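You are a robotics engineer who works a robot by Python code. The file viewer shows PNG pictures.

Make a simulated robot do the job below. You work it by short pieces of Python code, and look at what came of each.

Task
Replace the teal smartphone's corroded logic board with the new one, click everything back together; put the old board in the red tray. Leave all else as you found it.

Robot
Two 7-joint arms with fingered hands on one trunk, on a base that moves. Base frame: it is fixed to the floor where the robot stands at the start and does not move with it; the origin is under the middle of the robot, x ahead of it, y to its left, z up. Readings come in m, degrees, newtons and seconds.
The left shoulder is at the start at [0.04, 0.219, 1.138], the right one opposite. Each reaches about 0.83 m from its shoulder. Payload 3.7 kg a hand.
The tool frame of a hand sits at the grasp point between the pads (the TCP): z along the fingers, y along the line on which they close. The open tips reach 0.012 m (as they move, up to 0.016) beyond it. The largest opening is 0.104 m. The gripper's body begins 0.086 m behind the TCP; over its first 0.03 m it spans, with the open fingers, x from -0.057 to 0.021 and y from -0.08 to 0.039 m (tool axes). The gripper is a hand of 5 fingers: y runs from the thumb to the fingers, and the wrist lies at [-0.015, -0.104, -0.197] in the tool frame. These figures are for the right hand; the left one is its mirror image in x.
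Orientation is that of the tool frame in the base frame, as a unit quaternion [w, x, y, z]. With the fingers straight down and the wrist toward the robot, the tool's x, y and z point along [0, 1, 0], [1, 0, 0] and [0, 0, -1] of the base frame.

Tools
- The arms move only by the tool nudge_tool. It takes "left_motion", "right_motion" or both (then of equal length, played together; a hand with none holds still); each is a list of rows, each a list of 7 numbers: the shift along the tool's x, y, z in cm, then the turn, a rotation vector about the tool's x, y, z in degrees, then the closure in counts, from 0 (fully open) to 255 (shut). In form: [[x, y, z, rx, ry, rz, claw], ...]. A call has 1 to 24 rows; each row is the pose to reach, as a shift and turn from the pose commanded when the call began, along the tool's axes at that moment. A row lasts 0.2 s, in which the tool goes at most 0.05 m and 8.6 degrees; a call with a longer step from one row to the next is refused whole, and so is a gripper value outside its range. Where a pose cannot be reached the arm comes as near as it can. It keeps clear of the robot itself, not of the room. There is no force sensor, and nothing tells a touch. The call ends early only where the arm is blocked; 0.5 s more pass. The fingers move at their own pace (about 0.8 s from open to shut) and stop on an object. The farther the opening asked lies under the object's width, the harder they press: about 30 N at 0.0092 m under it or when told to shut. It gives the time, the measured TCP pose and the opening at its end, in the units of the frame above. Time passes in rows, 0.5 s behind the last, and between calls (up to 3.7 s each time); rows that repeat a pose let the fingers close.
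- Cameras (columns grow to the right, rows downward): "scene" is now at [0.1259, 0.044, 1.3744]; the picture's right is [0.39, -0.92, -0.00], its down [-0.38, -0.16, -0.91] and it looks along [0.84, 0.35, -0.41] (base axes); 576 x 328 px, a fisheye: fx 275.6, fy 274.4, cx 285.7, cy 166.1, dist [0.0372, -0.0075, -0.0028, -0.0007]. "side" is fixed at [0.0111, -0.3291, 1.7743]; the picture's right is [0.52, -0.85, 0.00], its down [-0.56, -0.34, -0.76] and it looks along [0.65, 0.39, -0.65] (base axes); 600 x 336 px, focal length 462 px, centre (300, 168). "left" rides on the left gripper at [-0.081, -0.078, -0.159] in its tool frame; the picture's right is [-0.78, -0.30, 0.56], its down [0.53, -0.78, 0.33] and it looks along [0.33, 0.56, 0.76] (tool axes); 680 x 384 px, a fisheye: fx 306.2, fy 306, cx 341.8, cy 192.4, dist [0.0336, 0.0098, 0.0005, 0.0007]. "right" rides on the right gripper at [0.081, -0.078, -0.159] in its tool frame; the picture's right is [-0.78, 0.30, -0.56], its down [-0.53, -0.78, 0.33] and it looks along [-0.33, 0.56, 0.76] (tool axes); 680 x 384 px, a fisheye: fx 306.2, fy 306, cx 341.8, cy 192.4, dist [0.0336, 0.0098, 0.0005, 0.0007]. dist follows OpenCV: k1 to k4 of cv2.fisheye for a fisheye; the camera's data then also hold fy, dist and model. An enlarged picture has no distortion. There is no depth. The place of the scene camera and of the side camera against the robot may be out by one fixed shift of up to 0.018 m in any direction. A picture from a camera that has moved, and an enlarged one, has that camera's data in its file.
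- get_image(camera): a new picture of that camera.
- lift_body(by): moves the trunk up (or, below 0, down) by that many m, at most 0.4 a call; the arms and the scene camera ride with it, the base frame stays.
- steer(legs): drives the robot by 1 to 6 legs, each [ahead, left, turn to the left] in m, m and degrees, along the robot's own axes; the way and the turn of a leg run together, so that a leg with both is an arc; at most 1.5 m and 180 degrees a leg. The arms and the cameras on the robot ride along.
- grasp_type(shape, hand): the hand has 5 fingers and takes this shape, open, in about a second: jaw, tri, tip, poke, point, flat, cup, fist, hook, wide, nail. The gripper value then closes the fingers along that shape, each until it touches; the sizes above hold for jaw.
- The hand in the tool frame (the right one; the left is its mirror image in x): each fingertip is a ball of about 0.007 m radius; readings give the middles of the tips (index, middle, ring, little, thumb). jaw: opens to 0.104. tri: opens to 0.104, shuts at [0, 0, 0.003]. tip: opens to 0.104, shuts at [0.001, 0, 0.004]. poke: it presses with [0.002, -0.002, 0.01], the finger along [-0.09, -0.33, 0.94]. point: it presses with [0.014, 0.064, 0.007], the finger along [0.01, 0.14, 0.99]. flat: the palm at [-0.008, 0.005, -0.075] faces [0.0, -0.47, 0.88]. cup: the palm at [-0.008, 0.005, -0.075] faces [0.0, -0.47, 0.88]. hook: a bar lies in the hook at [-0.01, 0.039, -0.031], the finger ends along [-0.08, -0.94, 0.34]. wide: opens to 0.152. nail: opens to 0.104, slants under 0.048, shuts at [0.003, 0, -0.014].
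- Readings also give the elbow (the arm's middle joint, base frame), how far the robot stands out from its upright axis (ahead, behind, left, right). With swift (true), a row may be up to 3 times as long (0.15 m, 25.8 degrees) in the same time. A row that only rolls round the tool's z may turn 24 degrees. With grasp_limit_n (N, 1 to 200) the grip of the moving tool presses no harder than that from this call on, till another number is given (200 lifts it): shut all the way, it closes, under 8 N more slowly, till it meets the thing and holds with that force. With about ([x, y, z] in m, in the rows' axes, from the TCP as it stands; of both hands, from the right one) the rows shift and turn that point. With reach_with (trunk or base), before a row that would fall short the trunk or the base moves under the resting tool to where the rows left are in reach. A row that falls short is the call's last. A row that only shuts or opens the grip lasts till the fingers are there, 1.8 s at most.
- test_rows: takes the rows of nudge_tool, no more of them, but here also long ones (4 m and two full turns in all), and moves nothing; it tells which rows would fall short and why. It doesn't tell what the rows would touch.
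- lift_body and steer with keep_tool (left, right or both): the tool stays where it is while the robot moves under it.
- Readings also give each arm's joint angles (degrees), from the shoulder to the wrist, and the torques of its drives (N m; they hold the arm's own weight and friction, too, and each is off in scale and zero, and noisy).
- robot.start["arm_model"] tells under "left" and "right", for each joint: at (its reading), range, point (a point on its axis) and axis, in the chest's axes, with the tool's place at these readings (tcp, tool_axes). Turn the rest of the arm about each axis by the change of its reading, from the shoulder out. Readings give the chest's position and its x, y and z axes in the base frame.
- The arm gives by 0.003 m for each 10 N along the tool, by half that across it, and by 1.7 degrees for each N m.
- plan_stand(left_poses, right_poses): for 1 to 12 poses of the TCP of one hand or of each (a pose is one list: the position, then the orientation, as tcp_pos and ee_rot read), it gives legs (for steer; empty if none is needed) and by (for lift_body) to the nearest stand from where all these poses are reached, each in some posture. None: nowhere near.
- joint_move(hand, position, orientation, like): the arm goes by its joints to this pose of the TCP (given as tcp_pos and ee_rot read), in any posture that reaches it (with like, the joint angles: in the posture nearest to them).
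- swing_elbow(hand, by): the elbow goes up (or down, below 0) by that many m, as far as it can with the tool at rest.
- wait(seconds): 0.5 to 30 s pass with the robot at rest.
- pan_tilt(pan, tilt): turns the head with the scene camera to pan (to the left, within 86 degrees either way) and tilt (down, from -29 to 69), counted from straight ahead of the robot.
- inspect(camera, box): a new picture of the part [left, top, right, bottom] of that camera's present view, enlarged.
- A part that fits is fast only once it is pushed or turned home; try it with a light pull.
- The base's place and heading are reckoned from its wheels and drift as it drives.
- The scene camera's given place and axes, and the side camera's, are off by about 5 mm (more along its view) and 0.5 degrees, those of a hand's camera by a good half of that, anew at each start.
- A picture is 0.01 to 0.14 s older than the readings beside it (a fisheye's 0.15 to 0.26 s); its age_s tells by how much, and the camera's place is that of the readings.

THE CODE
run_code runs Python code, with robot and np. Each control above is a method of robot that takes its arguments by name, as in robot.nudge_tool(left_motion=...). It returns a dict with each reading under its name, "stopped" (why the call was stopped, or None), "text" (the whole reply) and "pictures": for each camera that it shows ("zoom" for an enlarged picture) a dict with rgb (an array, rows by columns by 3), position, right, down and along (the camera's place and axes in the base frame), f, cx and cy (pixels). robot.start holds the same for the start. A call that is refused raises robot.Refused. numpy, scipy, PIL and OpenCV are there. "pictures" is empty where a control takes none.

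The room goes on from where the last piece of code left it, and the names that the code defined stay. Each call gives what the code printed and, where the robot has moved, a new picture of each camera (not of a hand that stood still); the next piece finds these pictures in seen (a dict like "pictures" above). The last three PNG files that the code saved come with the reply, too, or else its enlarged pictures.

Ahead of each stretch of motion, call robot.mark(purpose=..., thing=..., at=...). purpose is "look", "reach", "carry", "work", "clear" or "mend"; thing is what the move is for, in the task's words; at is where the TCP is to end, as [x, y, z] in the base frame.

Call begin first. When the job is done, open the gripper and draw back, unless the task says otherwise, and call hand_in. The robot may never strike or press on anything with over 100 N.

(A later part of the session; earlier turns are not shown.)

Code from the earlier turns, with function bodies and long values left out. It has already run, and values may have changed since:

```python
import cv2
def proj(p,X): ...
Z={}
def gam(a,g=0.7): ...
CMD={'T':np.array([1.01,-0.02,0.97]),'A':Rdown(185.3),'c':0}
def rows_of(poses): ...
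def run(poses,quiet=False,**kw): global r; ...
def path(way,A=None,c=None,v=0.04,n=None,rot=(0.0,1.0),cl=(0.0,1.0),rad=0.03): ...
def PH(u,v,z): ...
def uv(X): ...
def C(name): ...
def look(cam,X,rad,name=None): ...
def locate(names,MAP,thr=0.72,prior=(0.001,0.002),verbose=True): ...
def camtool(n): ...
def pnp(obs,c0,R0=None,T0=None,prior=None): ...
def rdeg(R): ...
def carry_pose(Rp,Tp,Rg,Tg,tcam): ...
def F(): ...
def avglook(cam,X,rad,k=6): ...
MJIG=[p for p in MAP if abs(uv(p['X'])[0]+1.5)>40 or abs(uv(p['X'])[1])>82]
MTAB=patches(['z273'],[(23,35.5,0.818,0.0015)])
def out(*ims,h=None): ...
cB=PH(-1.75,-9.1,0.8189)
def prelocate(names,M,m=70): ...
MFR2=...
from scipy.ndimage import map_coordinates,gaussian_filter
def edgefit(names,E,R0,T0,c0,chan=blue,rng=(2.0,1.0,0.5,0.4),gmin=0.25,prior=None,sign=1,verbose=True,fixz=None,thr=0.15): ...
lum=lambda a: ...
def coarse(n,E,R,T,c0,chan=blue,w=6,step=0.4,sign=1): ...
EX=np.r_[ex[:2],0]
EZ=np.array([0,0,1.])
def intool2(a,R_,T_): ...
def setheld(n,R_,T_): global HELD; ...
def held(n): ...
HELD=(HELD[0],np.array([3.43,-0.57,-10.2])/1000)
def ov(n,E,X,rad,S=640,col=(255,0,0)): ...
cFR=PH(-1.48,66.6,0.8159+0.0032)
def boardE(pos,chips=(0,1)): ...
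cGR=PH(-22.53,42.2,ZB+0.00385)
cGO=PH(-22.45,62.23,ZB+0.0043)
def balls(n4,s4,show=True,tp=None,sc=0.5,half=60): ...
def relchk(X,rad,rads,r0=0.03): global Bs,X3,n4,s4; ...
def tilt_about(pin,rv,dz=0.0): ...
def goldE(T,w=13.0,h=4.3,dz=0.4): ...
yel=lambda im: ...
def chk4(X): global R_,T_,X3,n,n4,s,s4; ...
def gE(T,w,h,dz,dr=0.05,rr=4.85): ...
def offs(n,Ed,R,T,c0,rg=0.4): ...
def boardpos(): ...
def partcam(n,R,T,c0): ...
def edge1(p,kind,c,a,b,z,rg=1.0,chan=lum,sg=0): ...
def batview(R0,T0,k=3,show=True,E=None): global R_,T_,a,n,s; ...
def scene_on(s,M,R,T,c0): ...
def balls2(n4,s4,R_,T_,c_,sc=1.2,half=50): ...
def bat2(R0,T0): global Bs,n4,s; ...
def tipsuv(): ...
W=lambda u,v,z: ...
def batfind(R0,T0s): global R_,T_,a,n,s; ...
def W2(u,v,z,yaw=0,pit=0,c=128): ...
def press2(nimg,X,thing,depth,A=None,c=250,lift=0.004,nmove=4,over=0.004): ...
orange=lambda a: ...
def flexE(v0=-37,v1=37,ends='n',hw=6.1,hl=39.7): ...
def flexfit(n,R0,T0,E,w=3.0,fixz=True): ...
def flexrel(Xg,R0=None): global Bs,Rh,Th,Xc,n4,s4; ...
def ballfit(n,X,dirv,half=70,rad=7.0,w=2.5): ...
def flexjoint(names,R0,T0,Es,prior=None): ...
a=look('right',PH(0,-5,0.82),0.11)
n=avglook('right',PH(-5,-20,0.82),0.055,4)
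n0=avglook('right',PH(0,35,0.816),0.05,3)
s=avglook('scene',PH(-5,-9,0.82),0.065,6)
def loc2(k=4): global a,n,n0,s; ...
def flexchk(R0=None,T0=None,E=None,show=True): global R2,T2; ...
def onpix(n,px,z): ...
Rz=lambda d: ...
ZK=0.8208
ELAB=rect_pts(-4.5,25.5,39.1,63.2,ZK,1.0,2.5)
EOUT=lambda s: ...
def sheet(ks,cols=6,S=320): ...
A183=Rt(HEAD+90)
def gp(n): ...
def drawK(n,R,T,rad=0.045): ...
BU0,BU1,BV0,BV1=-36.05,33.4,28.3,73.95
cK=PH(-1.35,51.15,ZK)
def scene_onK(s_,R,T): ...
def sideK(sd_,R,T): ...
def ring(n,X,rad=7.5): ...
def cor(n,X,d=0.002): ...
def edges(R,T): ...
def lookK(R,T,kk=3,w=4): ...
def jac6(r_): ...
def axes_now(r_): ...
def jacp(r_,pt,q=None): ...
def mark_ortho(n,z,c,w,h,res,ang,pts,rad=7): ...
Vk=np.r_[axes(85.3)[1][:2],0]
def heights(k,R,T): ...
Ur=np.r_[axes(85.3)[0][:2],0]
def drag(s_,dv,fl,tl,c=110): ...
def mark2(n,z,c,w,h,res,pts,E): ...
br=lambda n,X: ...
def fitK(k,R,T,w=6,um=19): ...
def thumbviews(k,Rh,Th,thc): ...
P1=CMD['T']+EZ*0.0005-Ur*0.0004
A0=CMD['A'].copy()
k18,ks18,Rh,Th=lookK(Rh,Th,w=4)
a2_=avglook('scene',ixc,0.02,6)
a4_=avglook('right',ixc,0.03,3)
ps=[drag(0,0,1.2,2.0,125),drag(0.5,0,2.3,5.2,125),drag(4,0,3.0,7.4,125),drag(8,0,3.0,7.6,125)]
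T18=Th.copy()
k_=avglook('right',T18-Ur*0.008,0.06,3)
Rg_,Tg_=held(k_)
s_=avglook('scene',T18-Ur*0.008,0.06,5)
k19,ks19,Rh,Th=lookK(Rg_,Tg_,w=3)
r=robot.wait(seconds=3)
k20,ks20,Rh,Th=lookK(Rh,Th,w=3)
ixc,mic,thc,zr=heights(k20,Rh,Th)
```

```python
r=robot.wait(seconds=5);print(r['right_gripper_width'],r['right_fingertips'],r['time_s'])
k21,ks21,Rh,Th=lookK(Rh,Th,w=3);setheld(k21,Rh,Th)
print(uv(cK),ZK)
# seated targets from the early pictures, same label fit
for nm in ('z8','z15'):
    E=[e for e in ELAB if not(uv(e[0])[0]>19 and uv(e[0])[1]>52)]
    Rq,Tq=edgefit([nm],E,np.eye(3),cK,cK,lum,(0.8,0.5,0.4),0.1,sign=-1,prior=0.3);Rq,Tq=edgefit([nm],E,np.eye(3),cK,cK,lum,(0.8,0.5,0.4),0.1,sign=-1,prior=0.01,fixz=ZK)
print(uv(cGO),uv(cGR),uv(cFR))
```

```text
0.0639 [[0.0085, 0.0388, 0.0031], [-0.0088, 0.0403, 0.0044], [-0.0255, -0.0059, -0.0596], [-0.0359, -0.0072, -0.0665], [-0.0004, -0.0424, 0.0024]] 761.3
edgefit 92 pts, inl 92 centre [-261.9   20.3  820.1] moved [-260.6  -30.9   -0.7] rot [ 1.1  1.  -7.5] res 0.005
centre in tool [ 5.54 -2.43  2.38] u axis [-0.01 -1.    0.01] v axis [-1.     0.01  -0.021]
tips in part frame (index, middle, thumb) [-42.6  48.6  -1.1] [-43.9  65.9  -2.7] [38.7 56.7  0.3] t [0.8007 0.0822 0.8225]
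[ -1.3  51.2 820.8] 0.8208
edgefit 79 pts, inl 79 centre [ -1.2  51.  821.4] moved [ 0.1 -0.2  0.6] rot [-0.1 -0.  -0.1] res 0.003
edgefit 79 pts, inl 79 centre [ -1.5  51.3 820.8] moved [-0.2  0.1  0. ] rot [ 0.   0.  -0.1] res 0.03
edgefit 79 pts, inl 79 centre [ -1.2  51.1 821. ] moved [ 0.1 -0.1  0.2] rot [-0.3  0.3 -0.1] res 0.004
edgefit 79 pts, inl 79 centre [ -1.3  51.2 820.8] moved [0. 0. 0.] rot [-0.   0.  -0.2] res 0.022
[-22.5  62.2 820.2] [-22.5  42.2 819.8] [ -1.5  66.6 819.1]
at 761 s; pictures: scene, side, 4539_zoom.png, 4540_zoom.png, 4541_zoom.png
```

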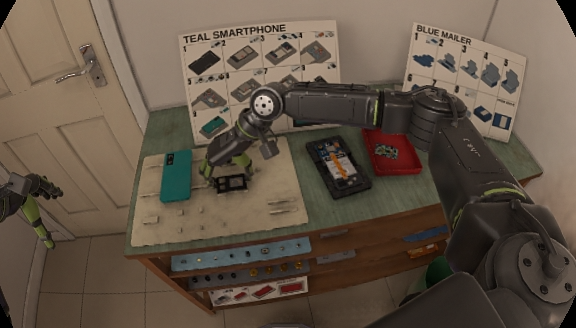

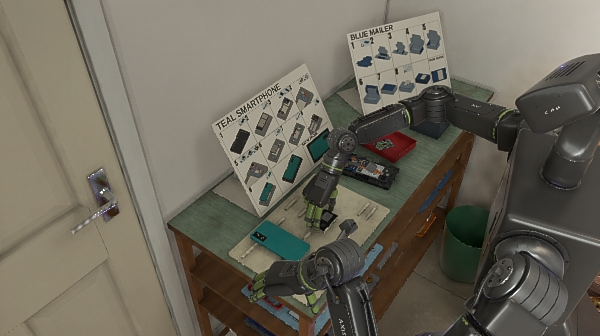

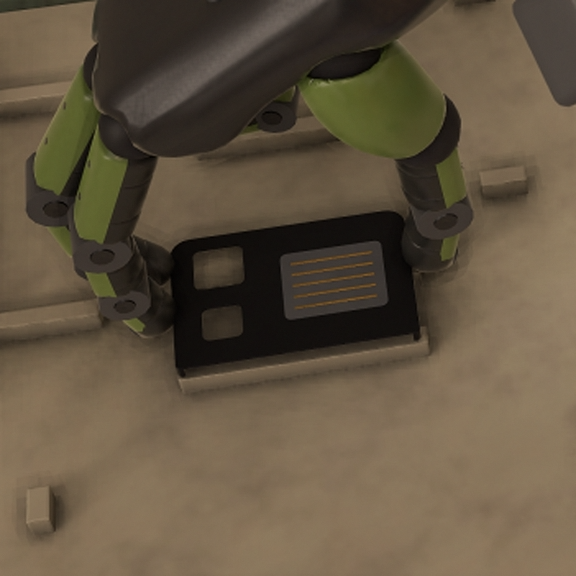

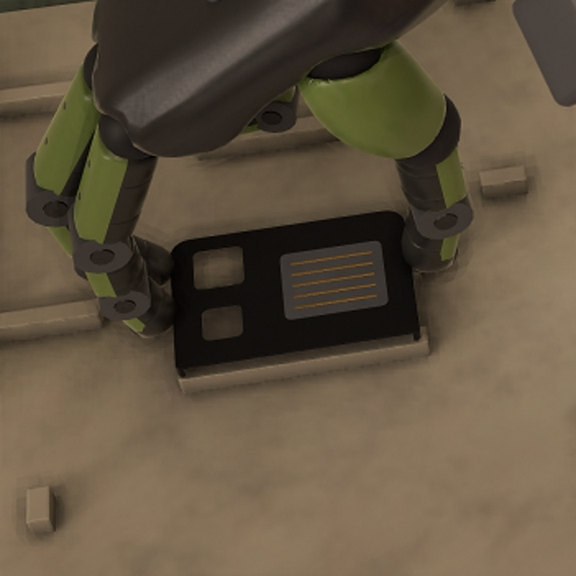

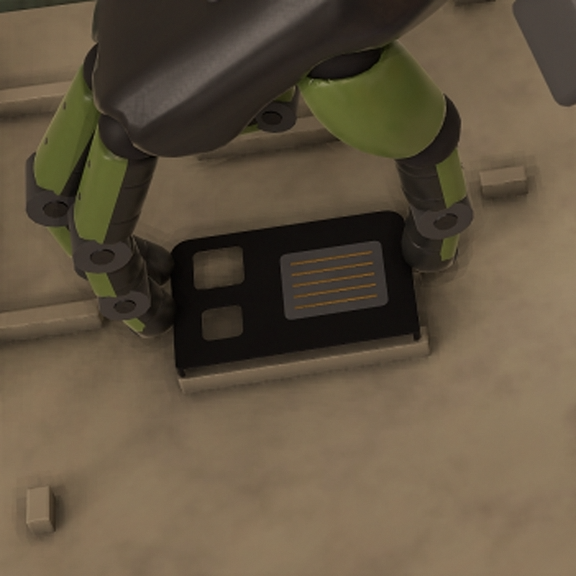

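```python
scene_onK(ks21,Rh,Th);ixc,mic,thc,zr_=heights(k21,Rh,Th)
cc=Th.copy()
kw=avglook('right',cc,0.075,3);sw_=avglook('scene',cc,0.075,6)
# rail top height from the near rail's far/near edges in both views
for z_ in (0.8135,0.8145,0.8155):
    o=[]
    for nm in (kw,sw_):
        p=C(nm);g=gaussian_filter(lum(p['rgb']),1.0);res_=[]
        s_=np.arange(-32,-18,0.05);acc=0
        for x_ in np.linspace(-25,25,40):
            X=np.r_[cc[:2],z_]+Ur*x_/1000+Vk*s_[:,None]/1000;q=proj(p,X);acc=acc+map_coordinates(g,[q[:,1],q[:,0]],order=1)
        d=np.gradient(acc/40);j=np.argsort(-d)[:1];o.append(round(float(s_[j[0]]),2))
    print(z_,o)
zr=0.8145
out(mark2(kw,zr,cc,0.11,0.07,0.000115,[ixc,mic,thc],edges(Rh,Th)),mark2(sw_,zr,cc,0.11,0.07,0.000115,[ixc,mic,thc],edges(Rh,Th)))
```

```text
edgefit 92 pts, inl 92 centre [-262.    18.3  822.5] moved [-260.7  -32.9    1.7] rot [ 1.1  1.  -7.4] res 0.04
scene shift [-0.01 -0.03 -0.02]
over rail 5.5 4.1 thumb over mat 7.0 true in part [-41.1  47.7   1. ] [-42.5  64.8  -0.7] [39.2 55.6  2.7]
0.8135 [-24.55, -27.25]
0.8145 [-24.85, -28.1]
0.8155 [-25.1, -28.8]
at 761 s; pictures: v467.png
```

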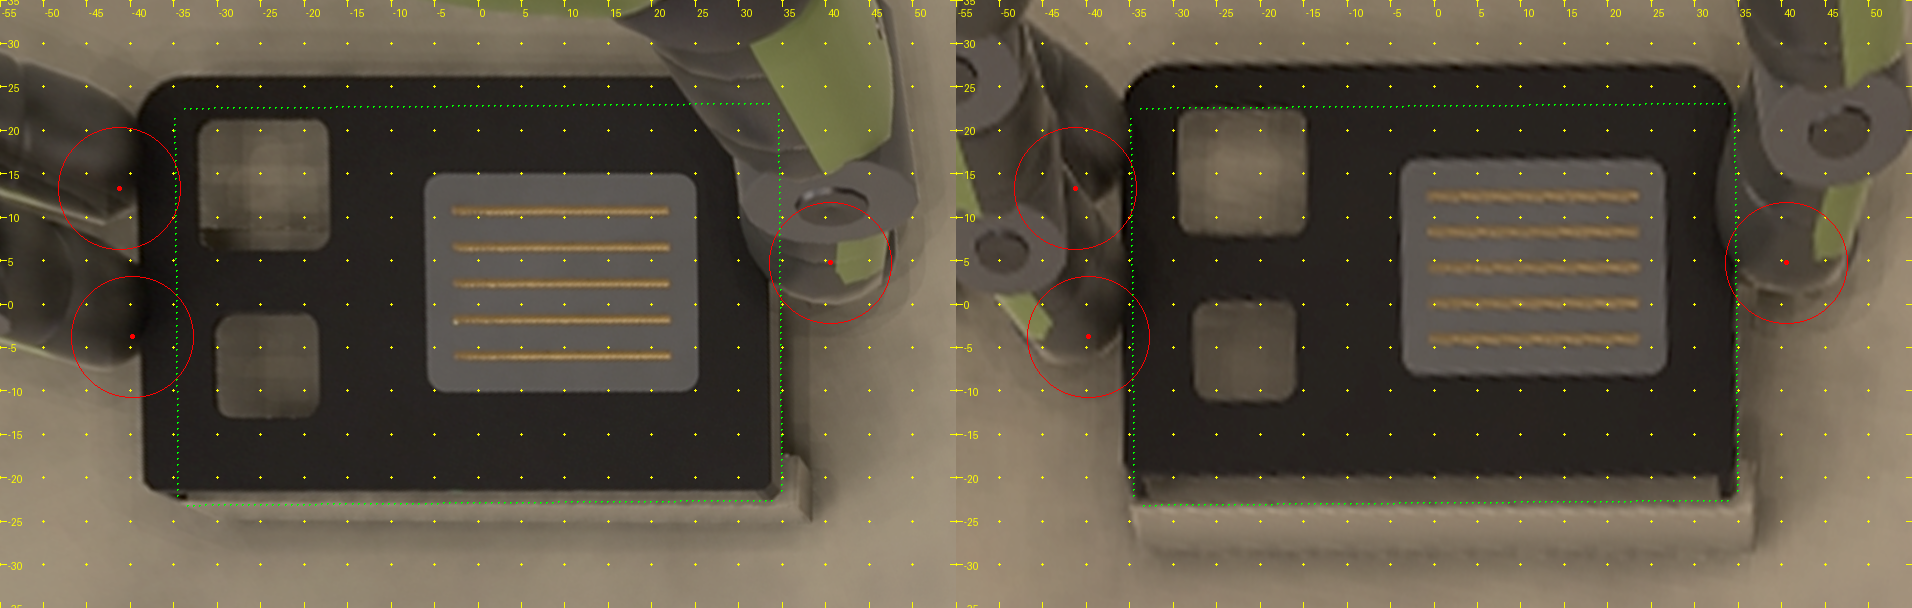

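```python
PD0=CMD['T'].copy();AD0=CMD['A'].copy()
ps=[drag(-1.3,0,-0.7,-0.2,125),drag(-1.3,0,-2.0,-1.0,125),drag(-1.3,0,-2.0,-1.0,76),drag(-1.3,0,-1.7,-2.0,76),drag(-1.3,0,-1.5,-3.0,76)]
robot.mark(purpose='mend',thing='bracket',at=[float(x) for x in ps[-1][0]])
run(ps);F()
k22,ks22,Rh,Th=lookK(Rz(-7.4),Th+Ur*0.001-EZ*0.001,w=4);scene_onK(ks22,Rh,Th);ixc,mic,thc,zr=heights(k22,Rh,Th)
thumbviews(k22,Rh,Th,thc)
cc=Th.copy()
kw=avglook('right',cc,0.075,3);sw_=avglook('scene',cc,0.075,6)
out(mark2(kw,zr,cc,0.11,0.07,0.000115,[ixc,mic,thc],edges(Rh,Th)),mark2(sw_,zr,cc,0.11,0.07,0.000115,[ixc,mic,thc],edges(Rh,Th)))
```

```text
t 763.3 stop None tcp [0.8015 0.0834 0.821 ] err mm [-1.1  0.8 -0.1] deg [-0.06  0.17 -0.1 ] w 0.0706 
  tips [0.0083, 0.0431, 0.0044] [-0.0087, 0.0439, 0.0043] [0.0002, -0.0448, 0.0035] 
  q [74.7, 36.5, -89.3, 86.8, 100.7, -48.2, -37.8] tau [12.52, 1.81, 7.52, 1.64, 0.29, 0.57, -0.04] chest [0.7901, -0.4219, 1.1372]
  F [-1.7  2.1  0.7]
edgefit 92 pts, inl 92 centre [-260.9   19.1  818.3] moved [-259.6  -32.1   -2.5] rot [-0.   0.5 -7.4] res 0.005
centre in tool [ 5.96 -3.24  2.64] u axis [-0.011 -1.    -0.013] v axis [-1.     0.011 -0.   ]
tips in part frame (index, middle, thumb) [-47.7  49.3  -1.1] [-48.3  66.3  -1. ] [40.3 56.4 -1.4] t [0.801  0.0816 0.821 ]
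edgefit 92 pts, inl 92 centre [-261.6   18.3  820.8] moved [-260.3  -32.9    0. ] rot [-0.   0.5 -7.2] res 0.038
scene shift [-0.69  0.66  0.52]
over rail 5.4 5.4 thumb over mat 5.3 true in part [-46.2  48.4   0.9] [-46.8  65.2   0.9] [40.8 55.3  1. ]
edgefit 31 pts, inl 31 centre [-260.5   19.5  818.3] moved [-259.2  -31.7   -2.5] rot [-0.   0.5 -7.2] res 0.01
at 763 s; pictures: scene, right, side, v468.png, v469.png
```

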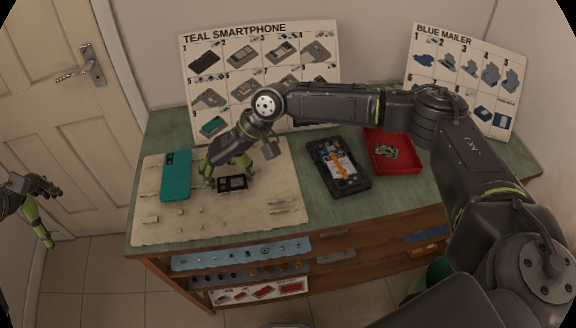

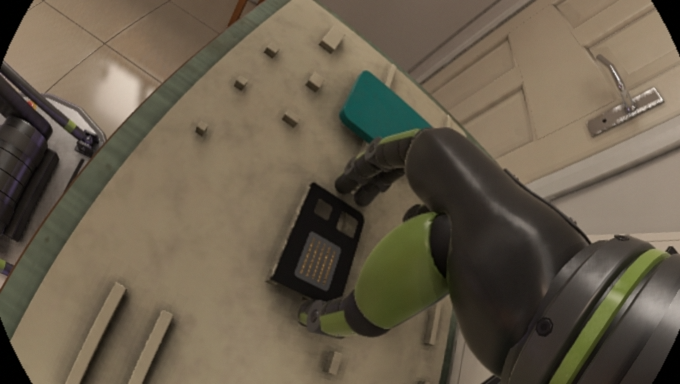

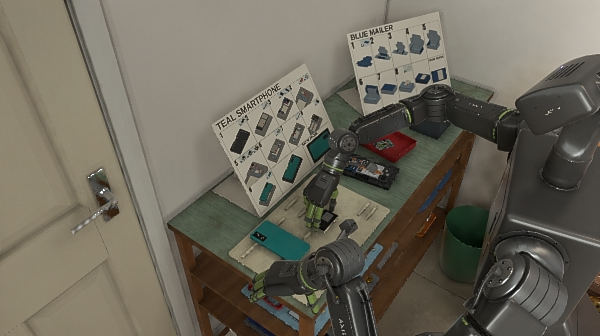

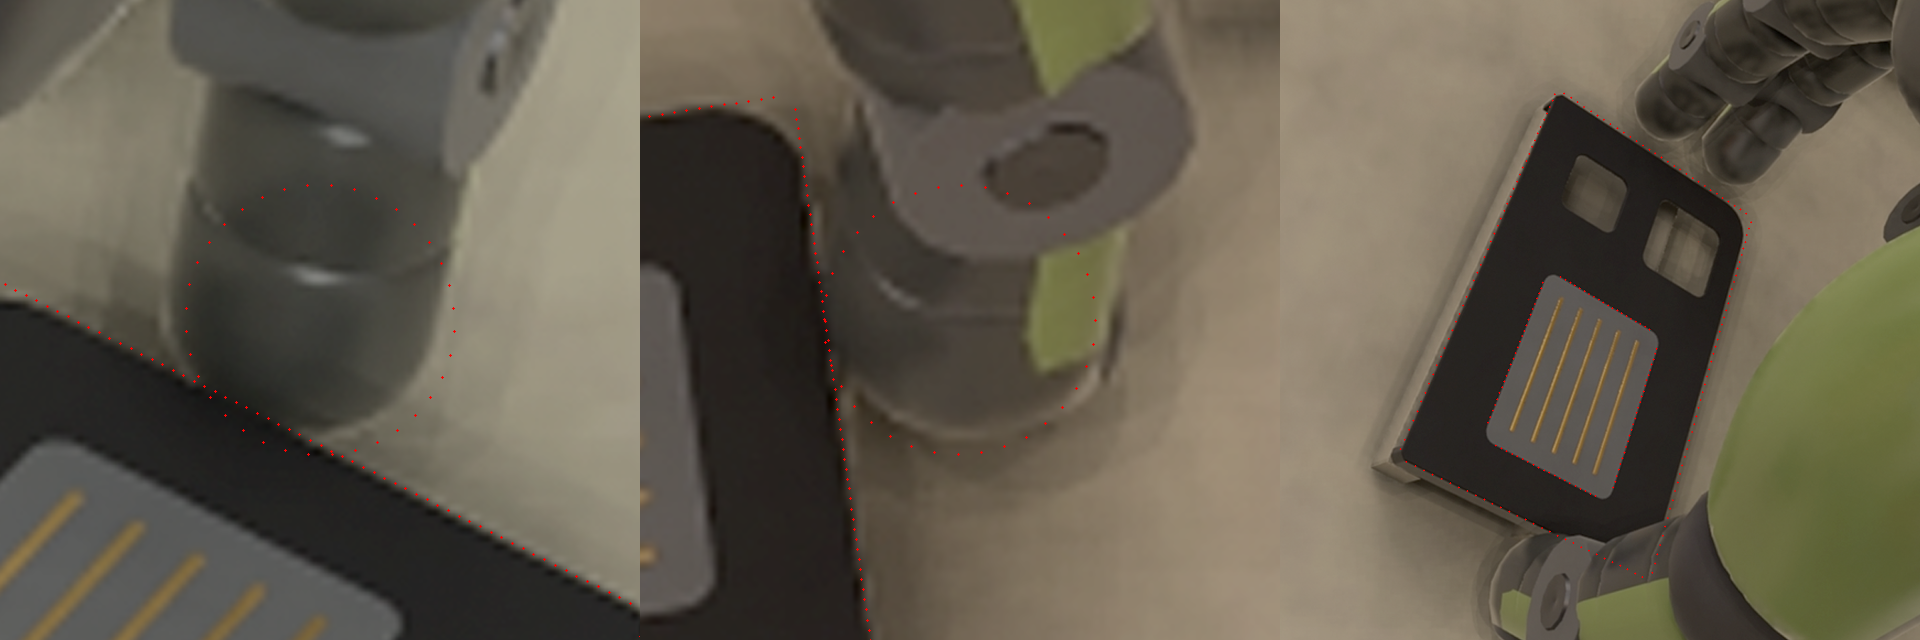

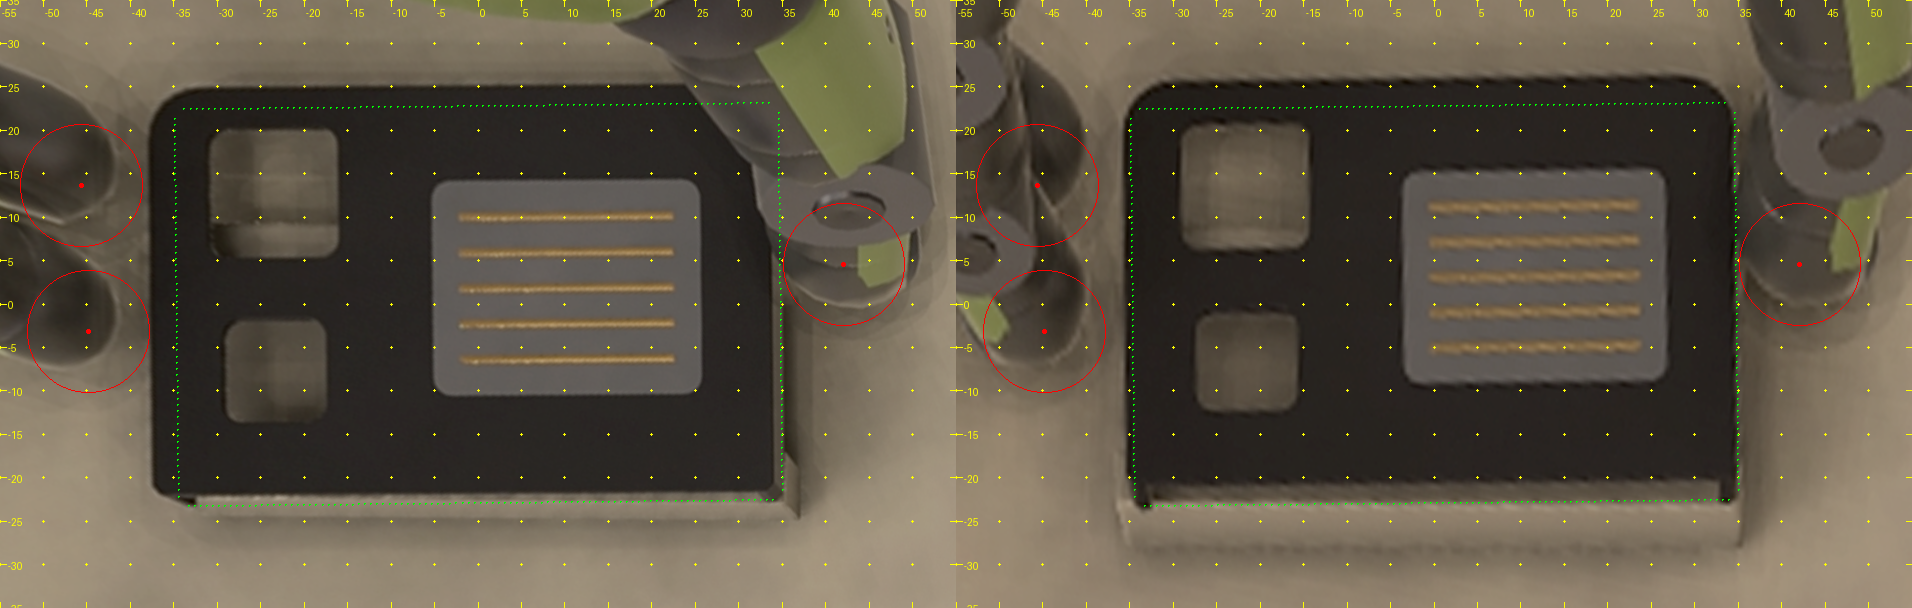

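```python
PD0=CMD['T'].copy();AD0=CMD['A'].copy()
ps=[drag(-2.0,-0.5,-0.1,-0.5,76),drag(-2.0,-0.5,-0.5,-1.6,76),drag(-2.0,-0.5,-0.5,-1.6,92),drag(-2.0,-0.5,-0.5,-1.6,110),drag(-2.0,-0.5,-0.5,-1.6,125),drag(-2.0,-0.5,-0.5,-1.6,125)]
robot.mark(purpose='reach',thing='bracket',at=[float(x) for x in ps[-1][0]])
run(ps,grasp_limit_n=3);F()
k23,ks23,Rh,Th=lookK(Rh,Th,w=4);scene_onK(ks23,Rh,Th);ixc,mic,thc,zr=heights(k23,Rh,Th)
thumbviews(k23,Rh,Th,thc)
cc=Th.copy()
kw=avglook('right',cc,0.075,3);sw_=avglook('scene',cc,0.075,6)
out(mark2(kw,zr,cc,0.11,0.07,0.000115,[ixc,mic,thc],edges(Rh,Th)),mark2(sw_,zr,cc,0.11,0.07,0.000115,[ixc,mic,thc],edges(Rh,Th)))
```

```text
t 765.3 stop None tcp [0.8034 0.0814 0.8199] err mm [-1.3 -0.6 -0.2] deg [0.07 0.04 0.06] w 0.0646 
  tips [0.0076, 0.0396, 0.0042] [-0.0094, 0.0401, 0.004] [-0.0004, -0.0415, 0.0027] 
  q [74.1, 37.2, -88.8, 87.1, 101.2, -47.7, -38.8] tau [12.63, 1.64, 7.15, 1.7, 0.23, 0.56, -0.02] chest [0.79, -0.4219, 1.1372]
  F [-1.9  2.2 -0.1]
edgefit 92 pts, inl 92 centre [-261.    21.   819.2] moved [-259.7  -30.2   -1.6] rot [-0.2 -0.  -7.2] res 0.005
centre in tool [ 5.87 -1.31  1.44] u axis [-0.014 -0.999 -0.033] v axis [-1.     0.014  0.004]
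tips in part frame (index, middle, thumb) [-42.3  50.   -1.4] [-42.6  67.   -1.1] [38.9 56.9 -2.6] t [0.8026 0.0832 0.8206]
edgefit 92 pts, inl 92 centre [-261.2   18.1  820.9] moved [-259.9  -33.1    0.1] rot [-0.2 -0.  -7.1] res 0.038
scene shift [-0.01 -0.99 -0.77]
over rail 5.0 5.2 thumb over mat 4.2 true in part [-40.8  49.1   0.6] [-41.1  65.9   0.8] [39.5 55.7 -0.2]
edgefit 31 pts, inl 31 centre [-261.1   18.5  819.2] moved [-259.8  -32.7   -1.6] rot [-0.2 -0.  -6.9] res 0.008
at 765 s; pictures: scene, right, side, v470.png, v471.png
```

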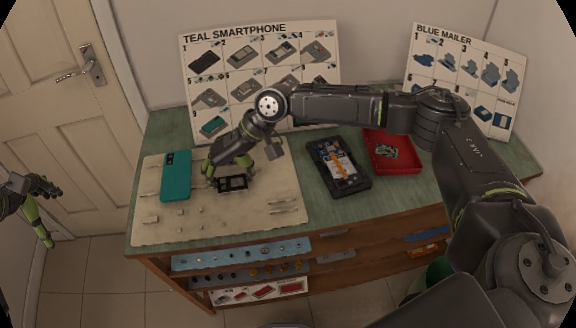

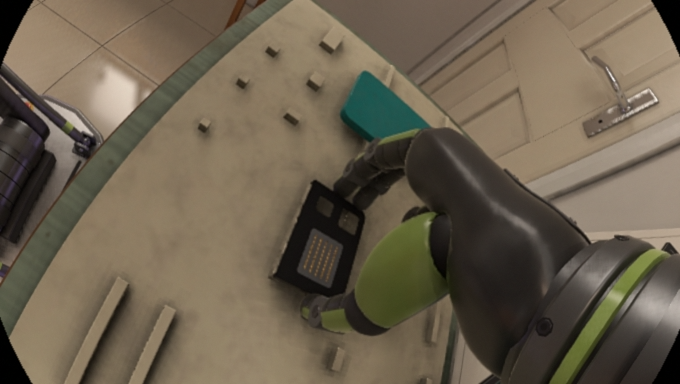

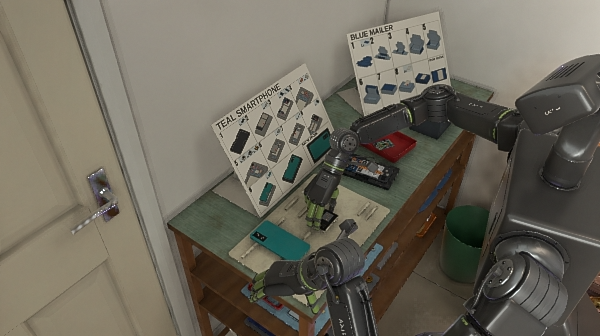

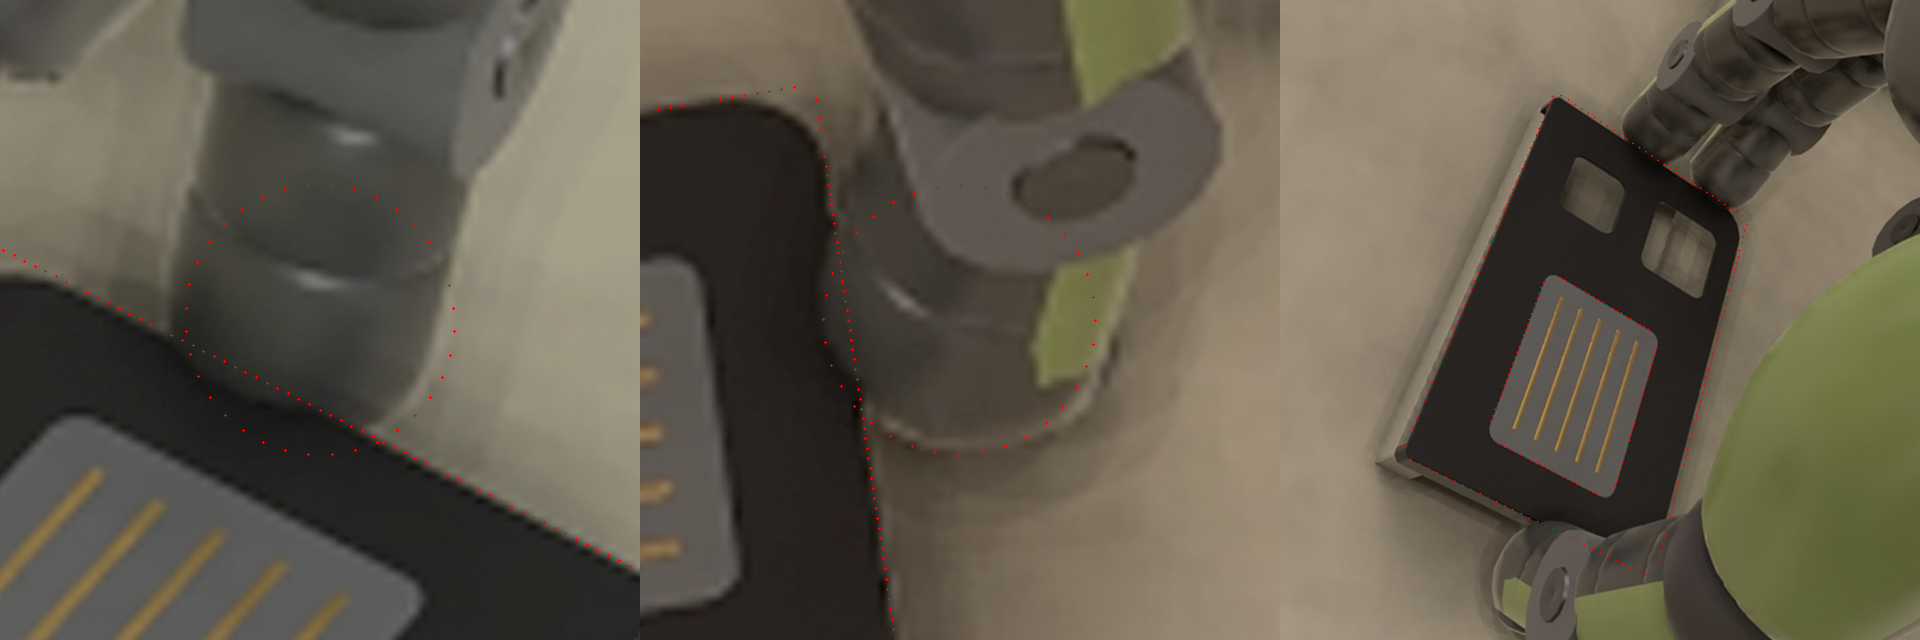

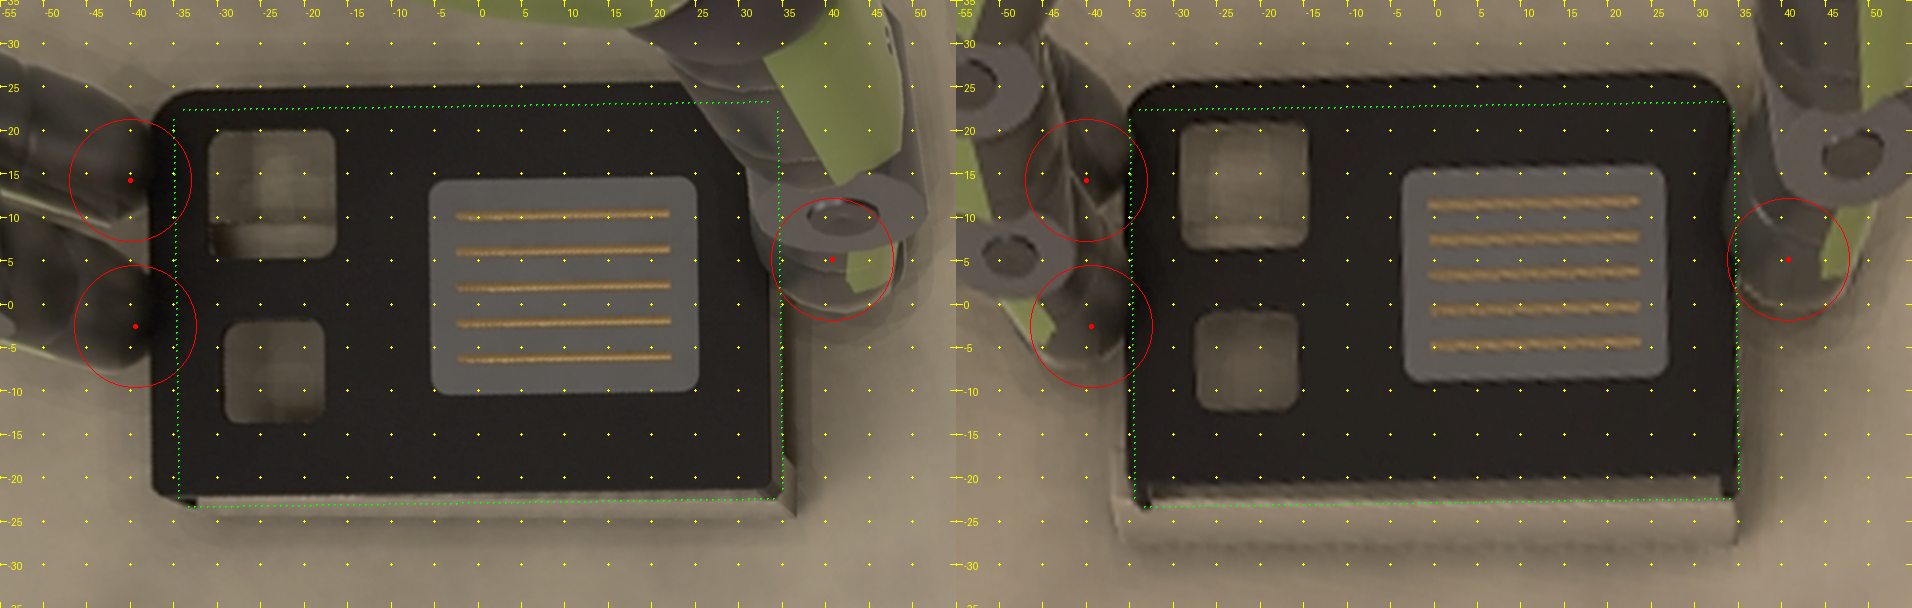

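```python
setheld(k23,Rh,Th);t,A=camtool(k23)
Tg=cK+EZ*0.008
P,A2=carry_pose(Rh,Th,np.eye(3),Tg,t);P=P+np.array([0.0006,0.0002,0.0005]);print(P,rdeg(A2@A183.T))
P0=CMD['T'].copy()
ps=path([np.r_[P0[:2]+[0.002,0],0.849],np.r_[P[:2]-[0.004,0],0.851],P],A2,125,n=17,rot=(0.15,0.85),rad=0.022)
tr=robot.test_rows(right_motion=rows_of(ps));print(tr['text'][:120])
robot.mark(purpose='carry',thing='bracket',at=[float(x) for x in P])
run(ps);F()
def locK(T):
    global a,n,s,n0,kk_
    a=look('right',PH(0,0,0.82),0.11);n=avglook('right',PH(0,-25,0.82),0.055,2);n0=avglook('right',PH(-5,15,0.82),0.05,2);kk_=avglook('right',T,0.056,3);s=avglook('scene',PH(-3,15,0.82),0.07,5)
    prelocate([a,n],MJIG+MFR2);locate([a,n,n0],MJIG+MFR2,0.62,prior=(0.003,0.003))
locK(Tg);Rg_,Tg_=held(kk_)
Rh,Th=edgefit([kk_],ELAB,Rg_,coarse(kk_,ELAB,Rg_,Tg_,cK,lum,3,0.4,-1),cK,lum,(0.8,0.5,0.4),0.1,sign=-1,prior=2.0);intool2(kk_,Rh,Th)
out(drawK(kk_,Rh,Th,0.055),gam(Z[s]['rgb']))
```

```text
[1.062  0.1269 0.8302] [ 0.2  2.1 -0.6]
every row is in reach
right fingertips at the last pose, as now bent (base frame): [[1.021, 0.116, 0.827], [1.02, 0.133,
t 769.2 stop None tcp [1.0602 0.126  0.8306] err mm [-1.8 -0.9  0.4] deg [-0.05  0.07 -0.25] w 0.0531 
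  tips [0.0082, 0.0332, 0.0039] [-0.0088, 0.034, 0.0031] [0.0005, -0.0338, 0.0035] 
  q [70.5, 53.9, -78.5, 62.1, 121.7, -75.4, -86.8] tau [11.4, 4.8, 6.45, 0.9, 0.57, -0.11, -0.08] chest [0.7902, -0.4224, 1.1375]
  F [ 0.4 -0.4  1.1]
locate right 30 patches; offset [ 2.13  0.02  0.54 -1.09  0.29 -1.11] median res 0.55
edgefit 20 pts, inl 20 centre [  1.2  51.6 832.6] moved [ 2.5  0.4 11.8] rot [-0.1  0.2 -0.2] res 0.029
centre in tool [ 6.26 -3.66 -1.98] u axis [-0.01  -0.999 -0.034] v axis [-1.     0.009  0.004]
at 769 s; pictures: scene, right, side, v472.png
```

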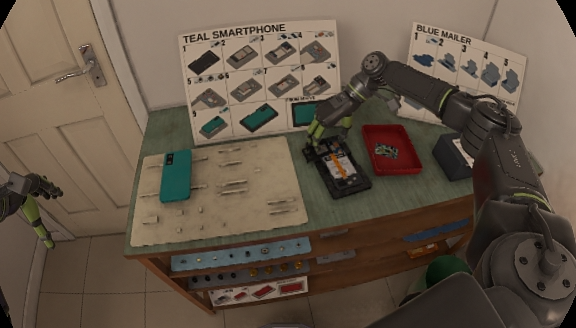

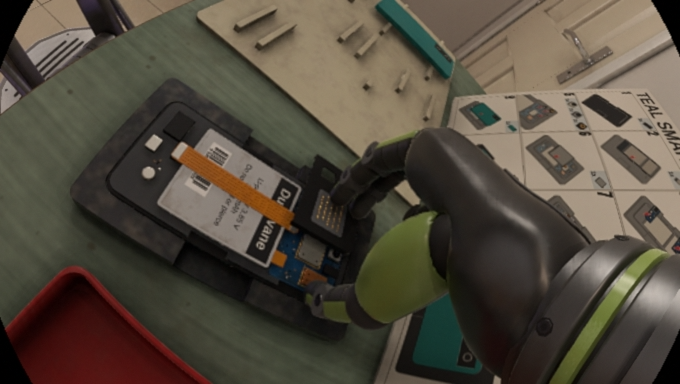

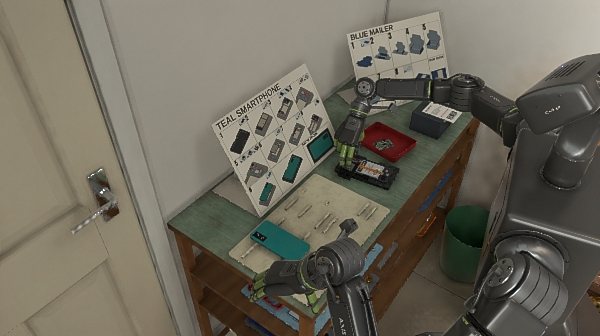

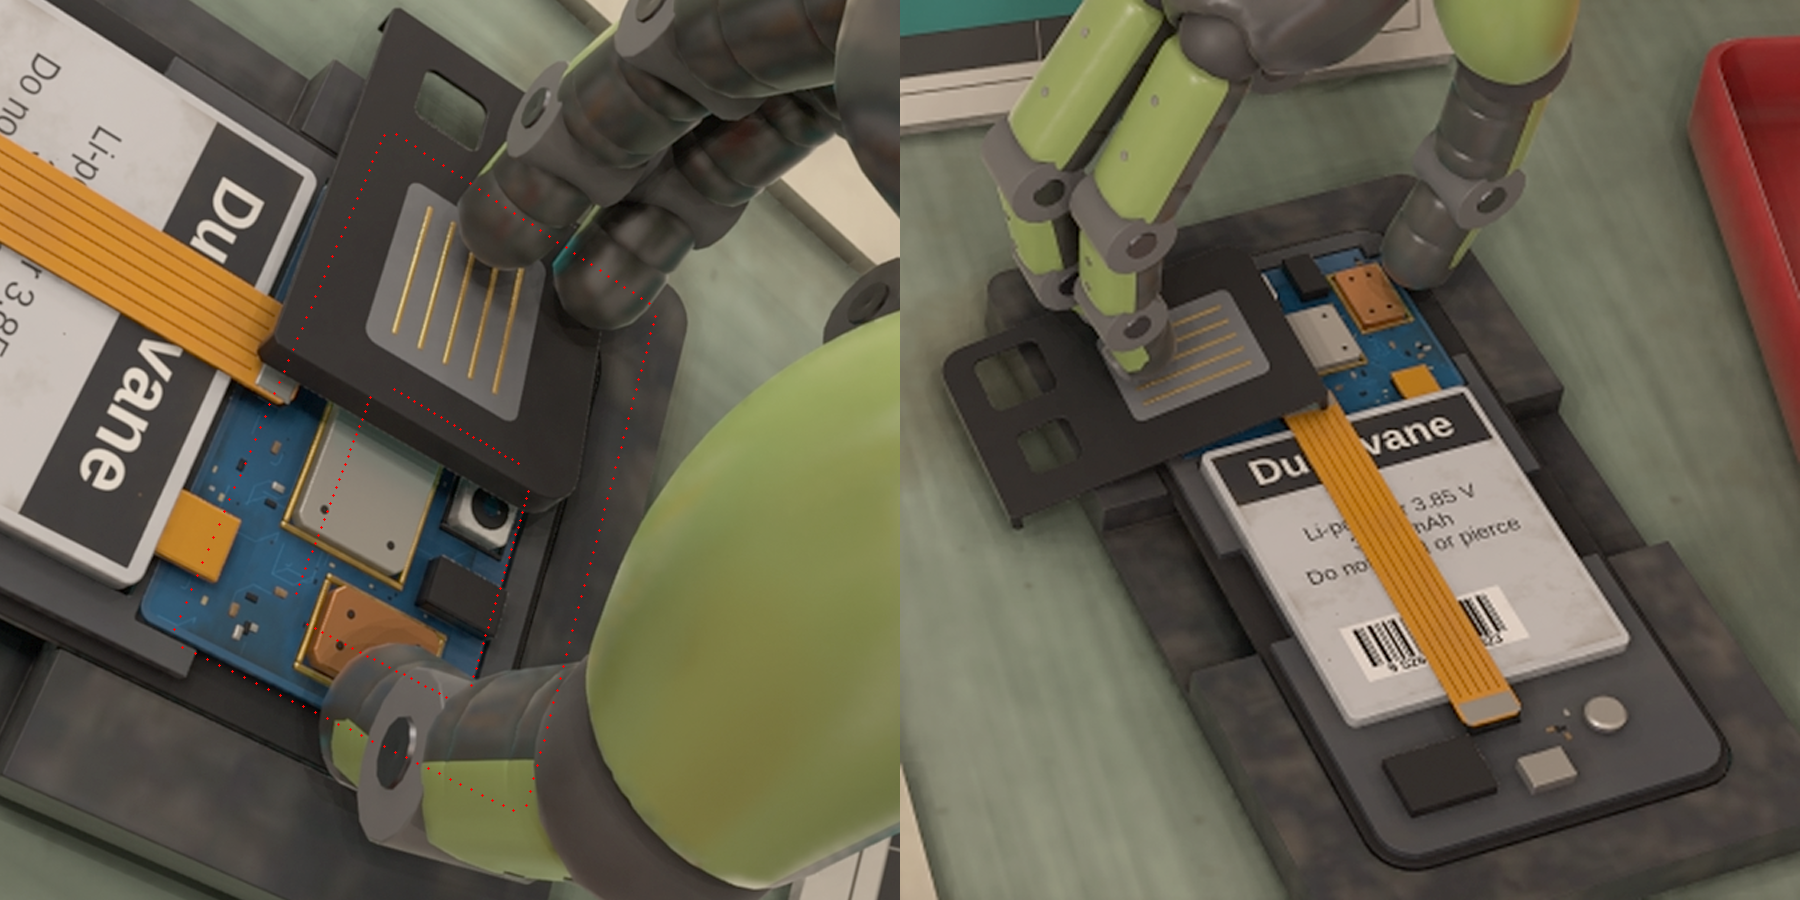

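```python
p=C(kk_);q0=proj(p,Th);h=0.055/np.linalg.norm(Th-p['position'])*p['f'];kx=900/(2*h)
px=lambda x,y:(q0[0]+(x-450)/kx,q0[1]+(y-450)/kx)
scene_on(s,MJIG+MFR2,np.eye(3),cB,cB)
ks=576/900
obs=[(kk_,PH(25.5,39.1,ZK),*px(361,343)),(kk_,PH(25.5,63.2,ZK),*px(516,428)),(kk_,PH(-4.5,39.1,ZK),*px(412,178)),(kk_,PH(33.4,28.3,ZK),*px(270,343)),(kk_,PH(-36.05,28.3,ZK),*px(399,4)),
 (s,PH(25.5,39.1,ZK),(1272-900)*ks,374*ks),(s,PH(25.5,63.2,ZK),(1225-900)*ks,286*ks),(s,PH(-4.5,39.1,ZK),(1138-900)*ks,424*ks),(s,PH(-36.05,28.3,ZK),(1010-900)*ks,520*ks),(s,PH(33.4,28.3,ZK),(1331-900)*ks,396*ks)]
Rh,Th,e=pnp(obs,cK,np.eye(3),cK-EX*0.038);print(uv(Th),rdeg(Rh),e)
kb=avglook('right',Th,0.06,4);sb2=avglook('scene',Th,0.05,8);db=avglook('side',Th,0.045,8)
E=[e for e in ELAB if uv(e[0])[0]>12 or uv(e[0])[1]<42]
Rh,Th=edgefit([kb,sb2],E,Rh,Th,cK,lum,(1.0,0.5,0.4),0.1,sign=-1)
for nm,(u_,v_) in dict(NL=(BU0,BV0),NR=(BU1,BV0),FR=(BU1-2,BV1-2),FL=(BU0+2,BV1-2)).items(): print(nm,uv(Th+Rh@(PH(u_,v_,ZK)-cK)))
t,A=camtool(kb);tp=np.array(r['right_fingertips']);print([uv(t+A@tp[i]) for i in(0,1,4)]);heights(kb,Rh,Th)
out(drawK(kb,Rh,Th,0.055),drawK(sb2,Rh,Th,0.055));out(cv2.resize(gam(Z[db]['rgb']),None,fx=2,fy=2,interpolation=cv2.INTER_CUBIC))
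```

```text
scene on 19 [0.12 0.04 0.  ] [0.18 0.19 0.  ]
[-36.7  51.6 819.5] [  3.3 -11.1  -0.9] [-0.2 -2.9 -0.6 -0.6 -0.1  0.7 -0.3  1.2 -0.9  0.3 -0.3 -1.8  0.2  0.8 -1.3 -1.1  1.2 -2.5 -1.4  0.2]
edgefit 116 pts, inl 114 centre [-36.6  51.4 819.4] moved [-35.3   0.2  -1.4] rot [  2.3 -12.4  -1.1] res 0.013
NL [-70.8  29.4 811. ]
NR [ -3.   27.8 825.9]
FR [ -4.3  71.5 827.3]
FL [-68.2  73.  813.3]
[array([-35.8,  50.2, 828.1]), array([-36.4,  67.2, 828.9]), array([ 31.2,  57. , 826. ])]
over rail 22.3 23.1 thumb over mat 5.9 true in part [ 3.2 49.5 10. ] [ 2.4 66.3 10.3] [67.4 56.9 -6.2]
at 769 s; pictures: v473.png, v474.png
```

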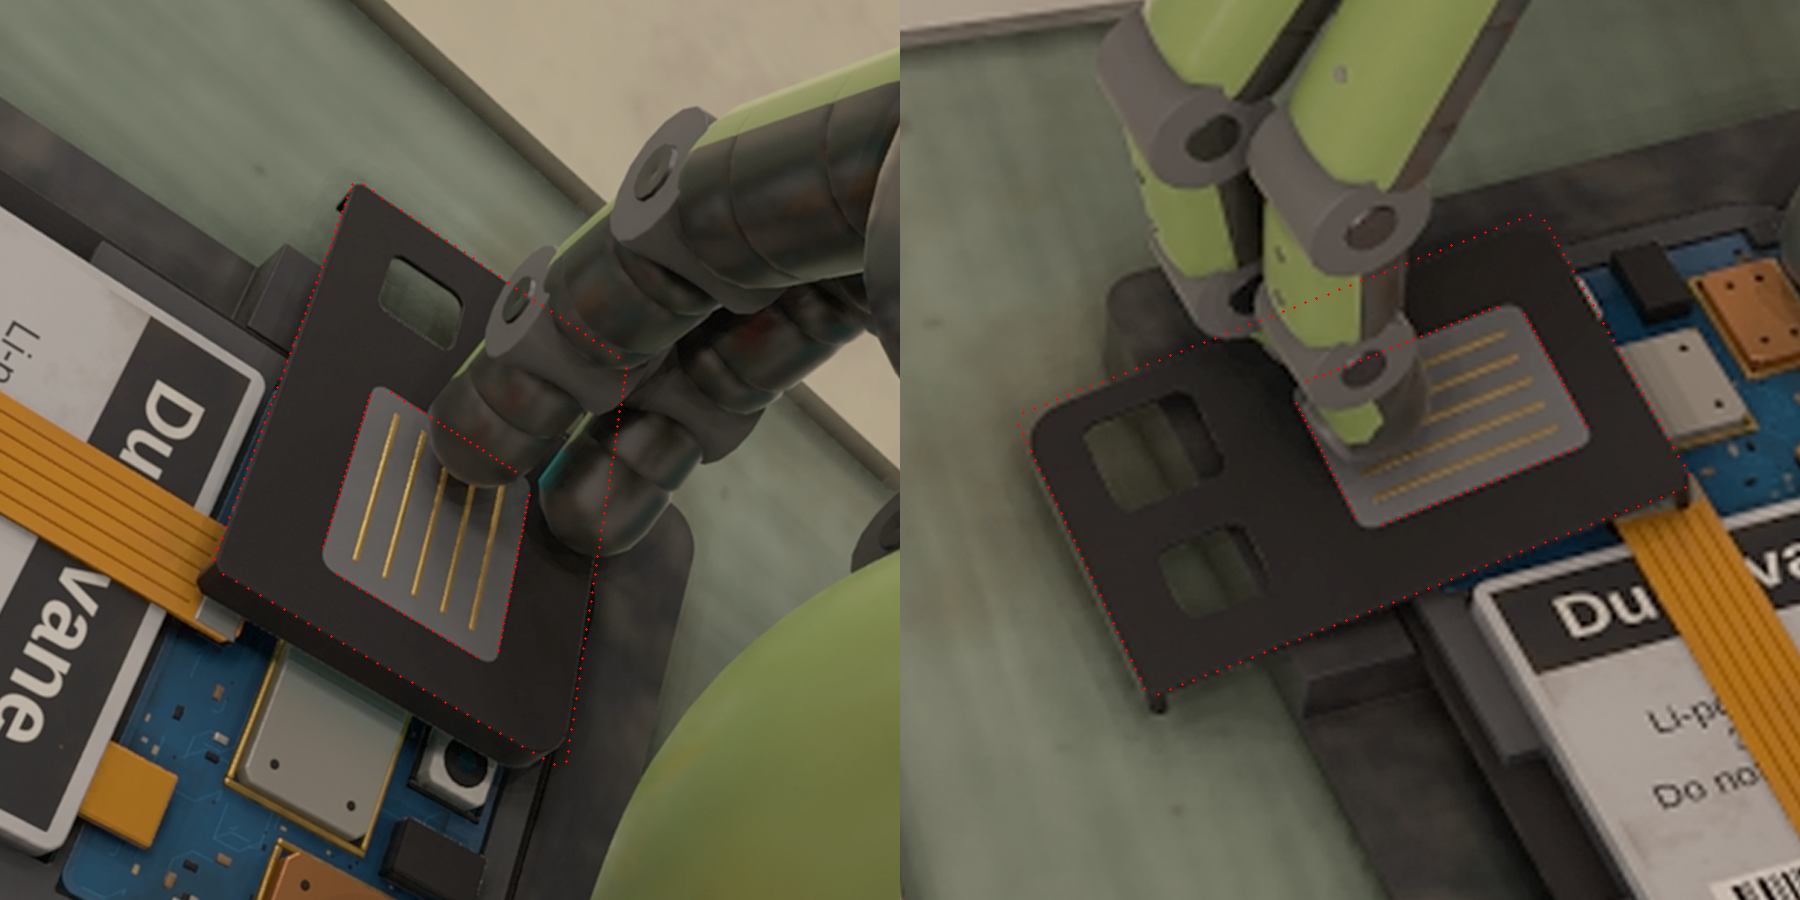

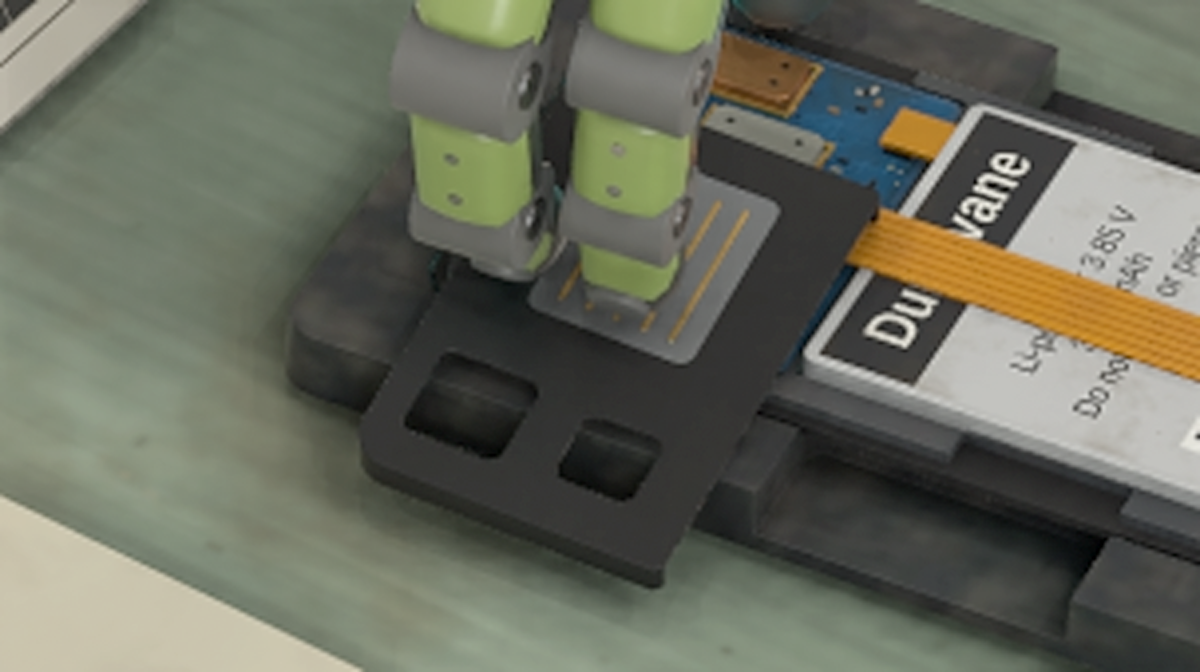

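```python
for k,v in list(globals().items()):
    if k.startswith('c') and isinstance(v,np.ndarray) and v.shape==(3,) and abs(v[0]-1.06)<0.06 and abs(v[2]-0.817)<0.01: print(k,uv(v),end='; ')
print();print([ (k,globals()[k]) for k in ('ZW','TABV','ZT','zt') if k in globals() and np.size(globals()[k])<5]); print(np.unique([round(m['X'][2],4) for m in MTAB]))
ims=[]
for k in (k18,k21,k23):
    t,A=camtool(k);X=t+A@np.array([0,0.039,0.003]);ims.append(np.clip(ov(k,[],X,0.022,640)*1.5,0,255).astype(np.uint8))
out(*ims)
ims=[]
for k,ks_ in ((k18,ks18),(k21,ks21),(k23,ks23)):
    t,A=camtool(k);X=t+A@np.array([0,0.039,0.001]);ims.append(np.clip(ov(ks_,[],X,0.022,640)*1.5,0,255).astype(np.uint8))
out(*ims)
```

```text
c0 [ 19.4  33.1 815.9]; ci [-35.6   2.9 825.8]; ct [ 30.6   4.7 826.3]; cb [ -3.5  54.6 820.8]; cB [ -1.7  -9.1 818.9]; cBD [ -1.5  51.1 815.9]; cen [  4.   48.  818.3]; cF [-15.   50.  816.1]; cAG [  1.5  50.1 818.3]; cCU [ 22.   58.  818.3]; cFR [ -1.5  66.6 819.1]; cGR [-22.5  42.2 819.8]; cGO [-22.5  62.2 820.2]; cBt [ -1.6  -8.9 818.9]; cFX [ -5.5  -9.6 819.7]; cFXs [ -5.5  -8.8 819.5]; cK [ -1.3  51.2 820.8]; cl [ 20.   45.  820.8]; 
[('ZW', 0.8161), ('TABV', 'z406'), ('zt', np.float64(0.8189))]
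[0.818]
at 769 s; pictures: v475.png, v476.png
```

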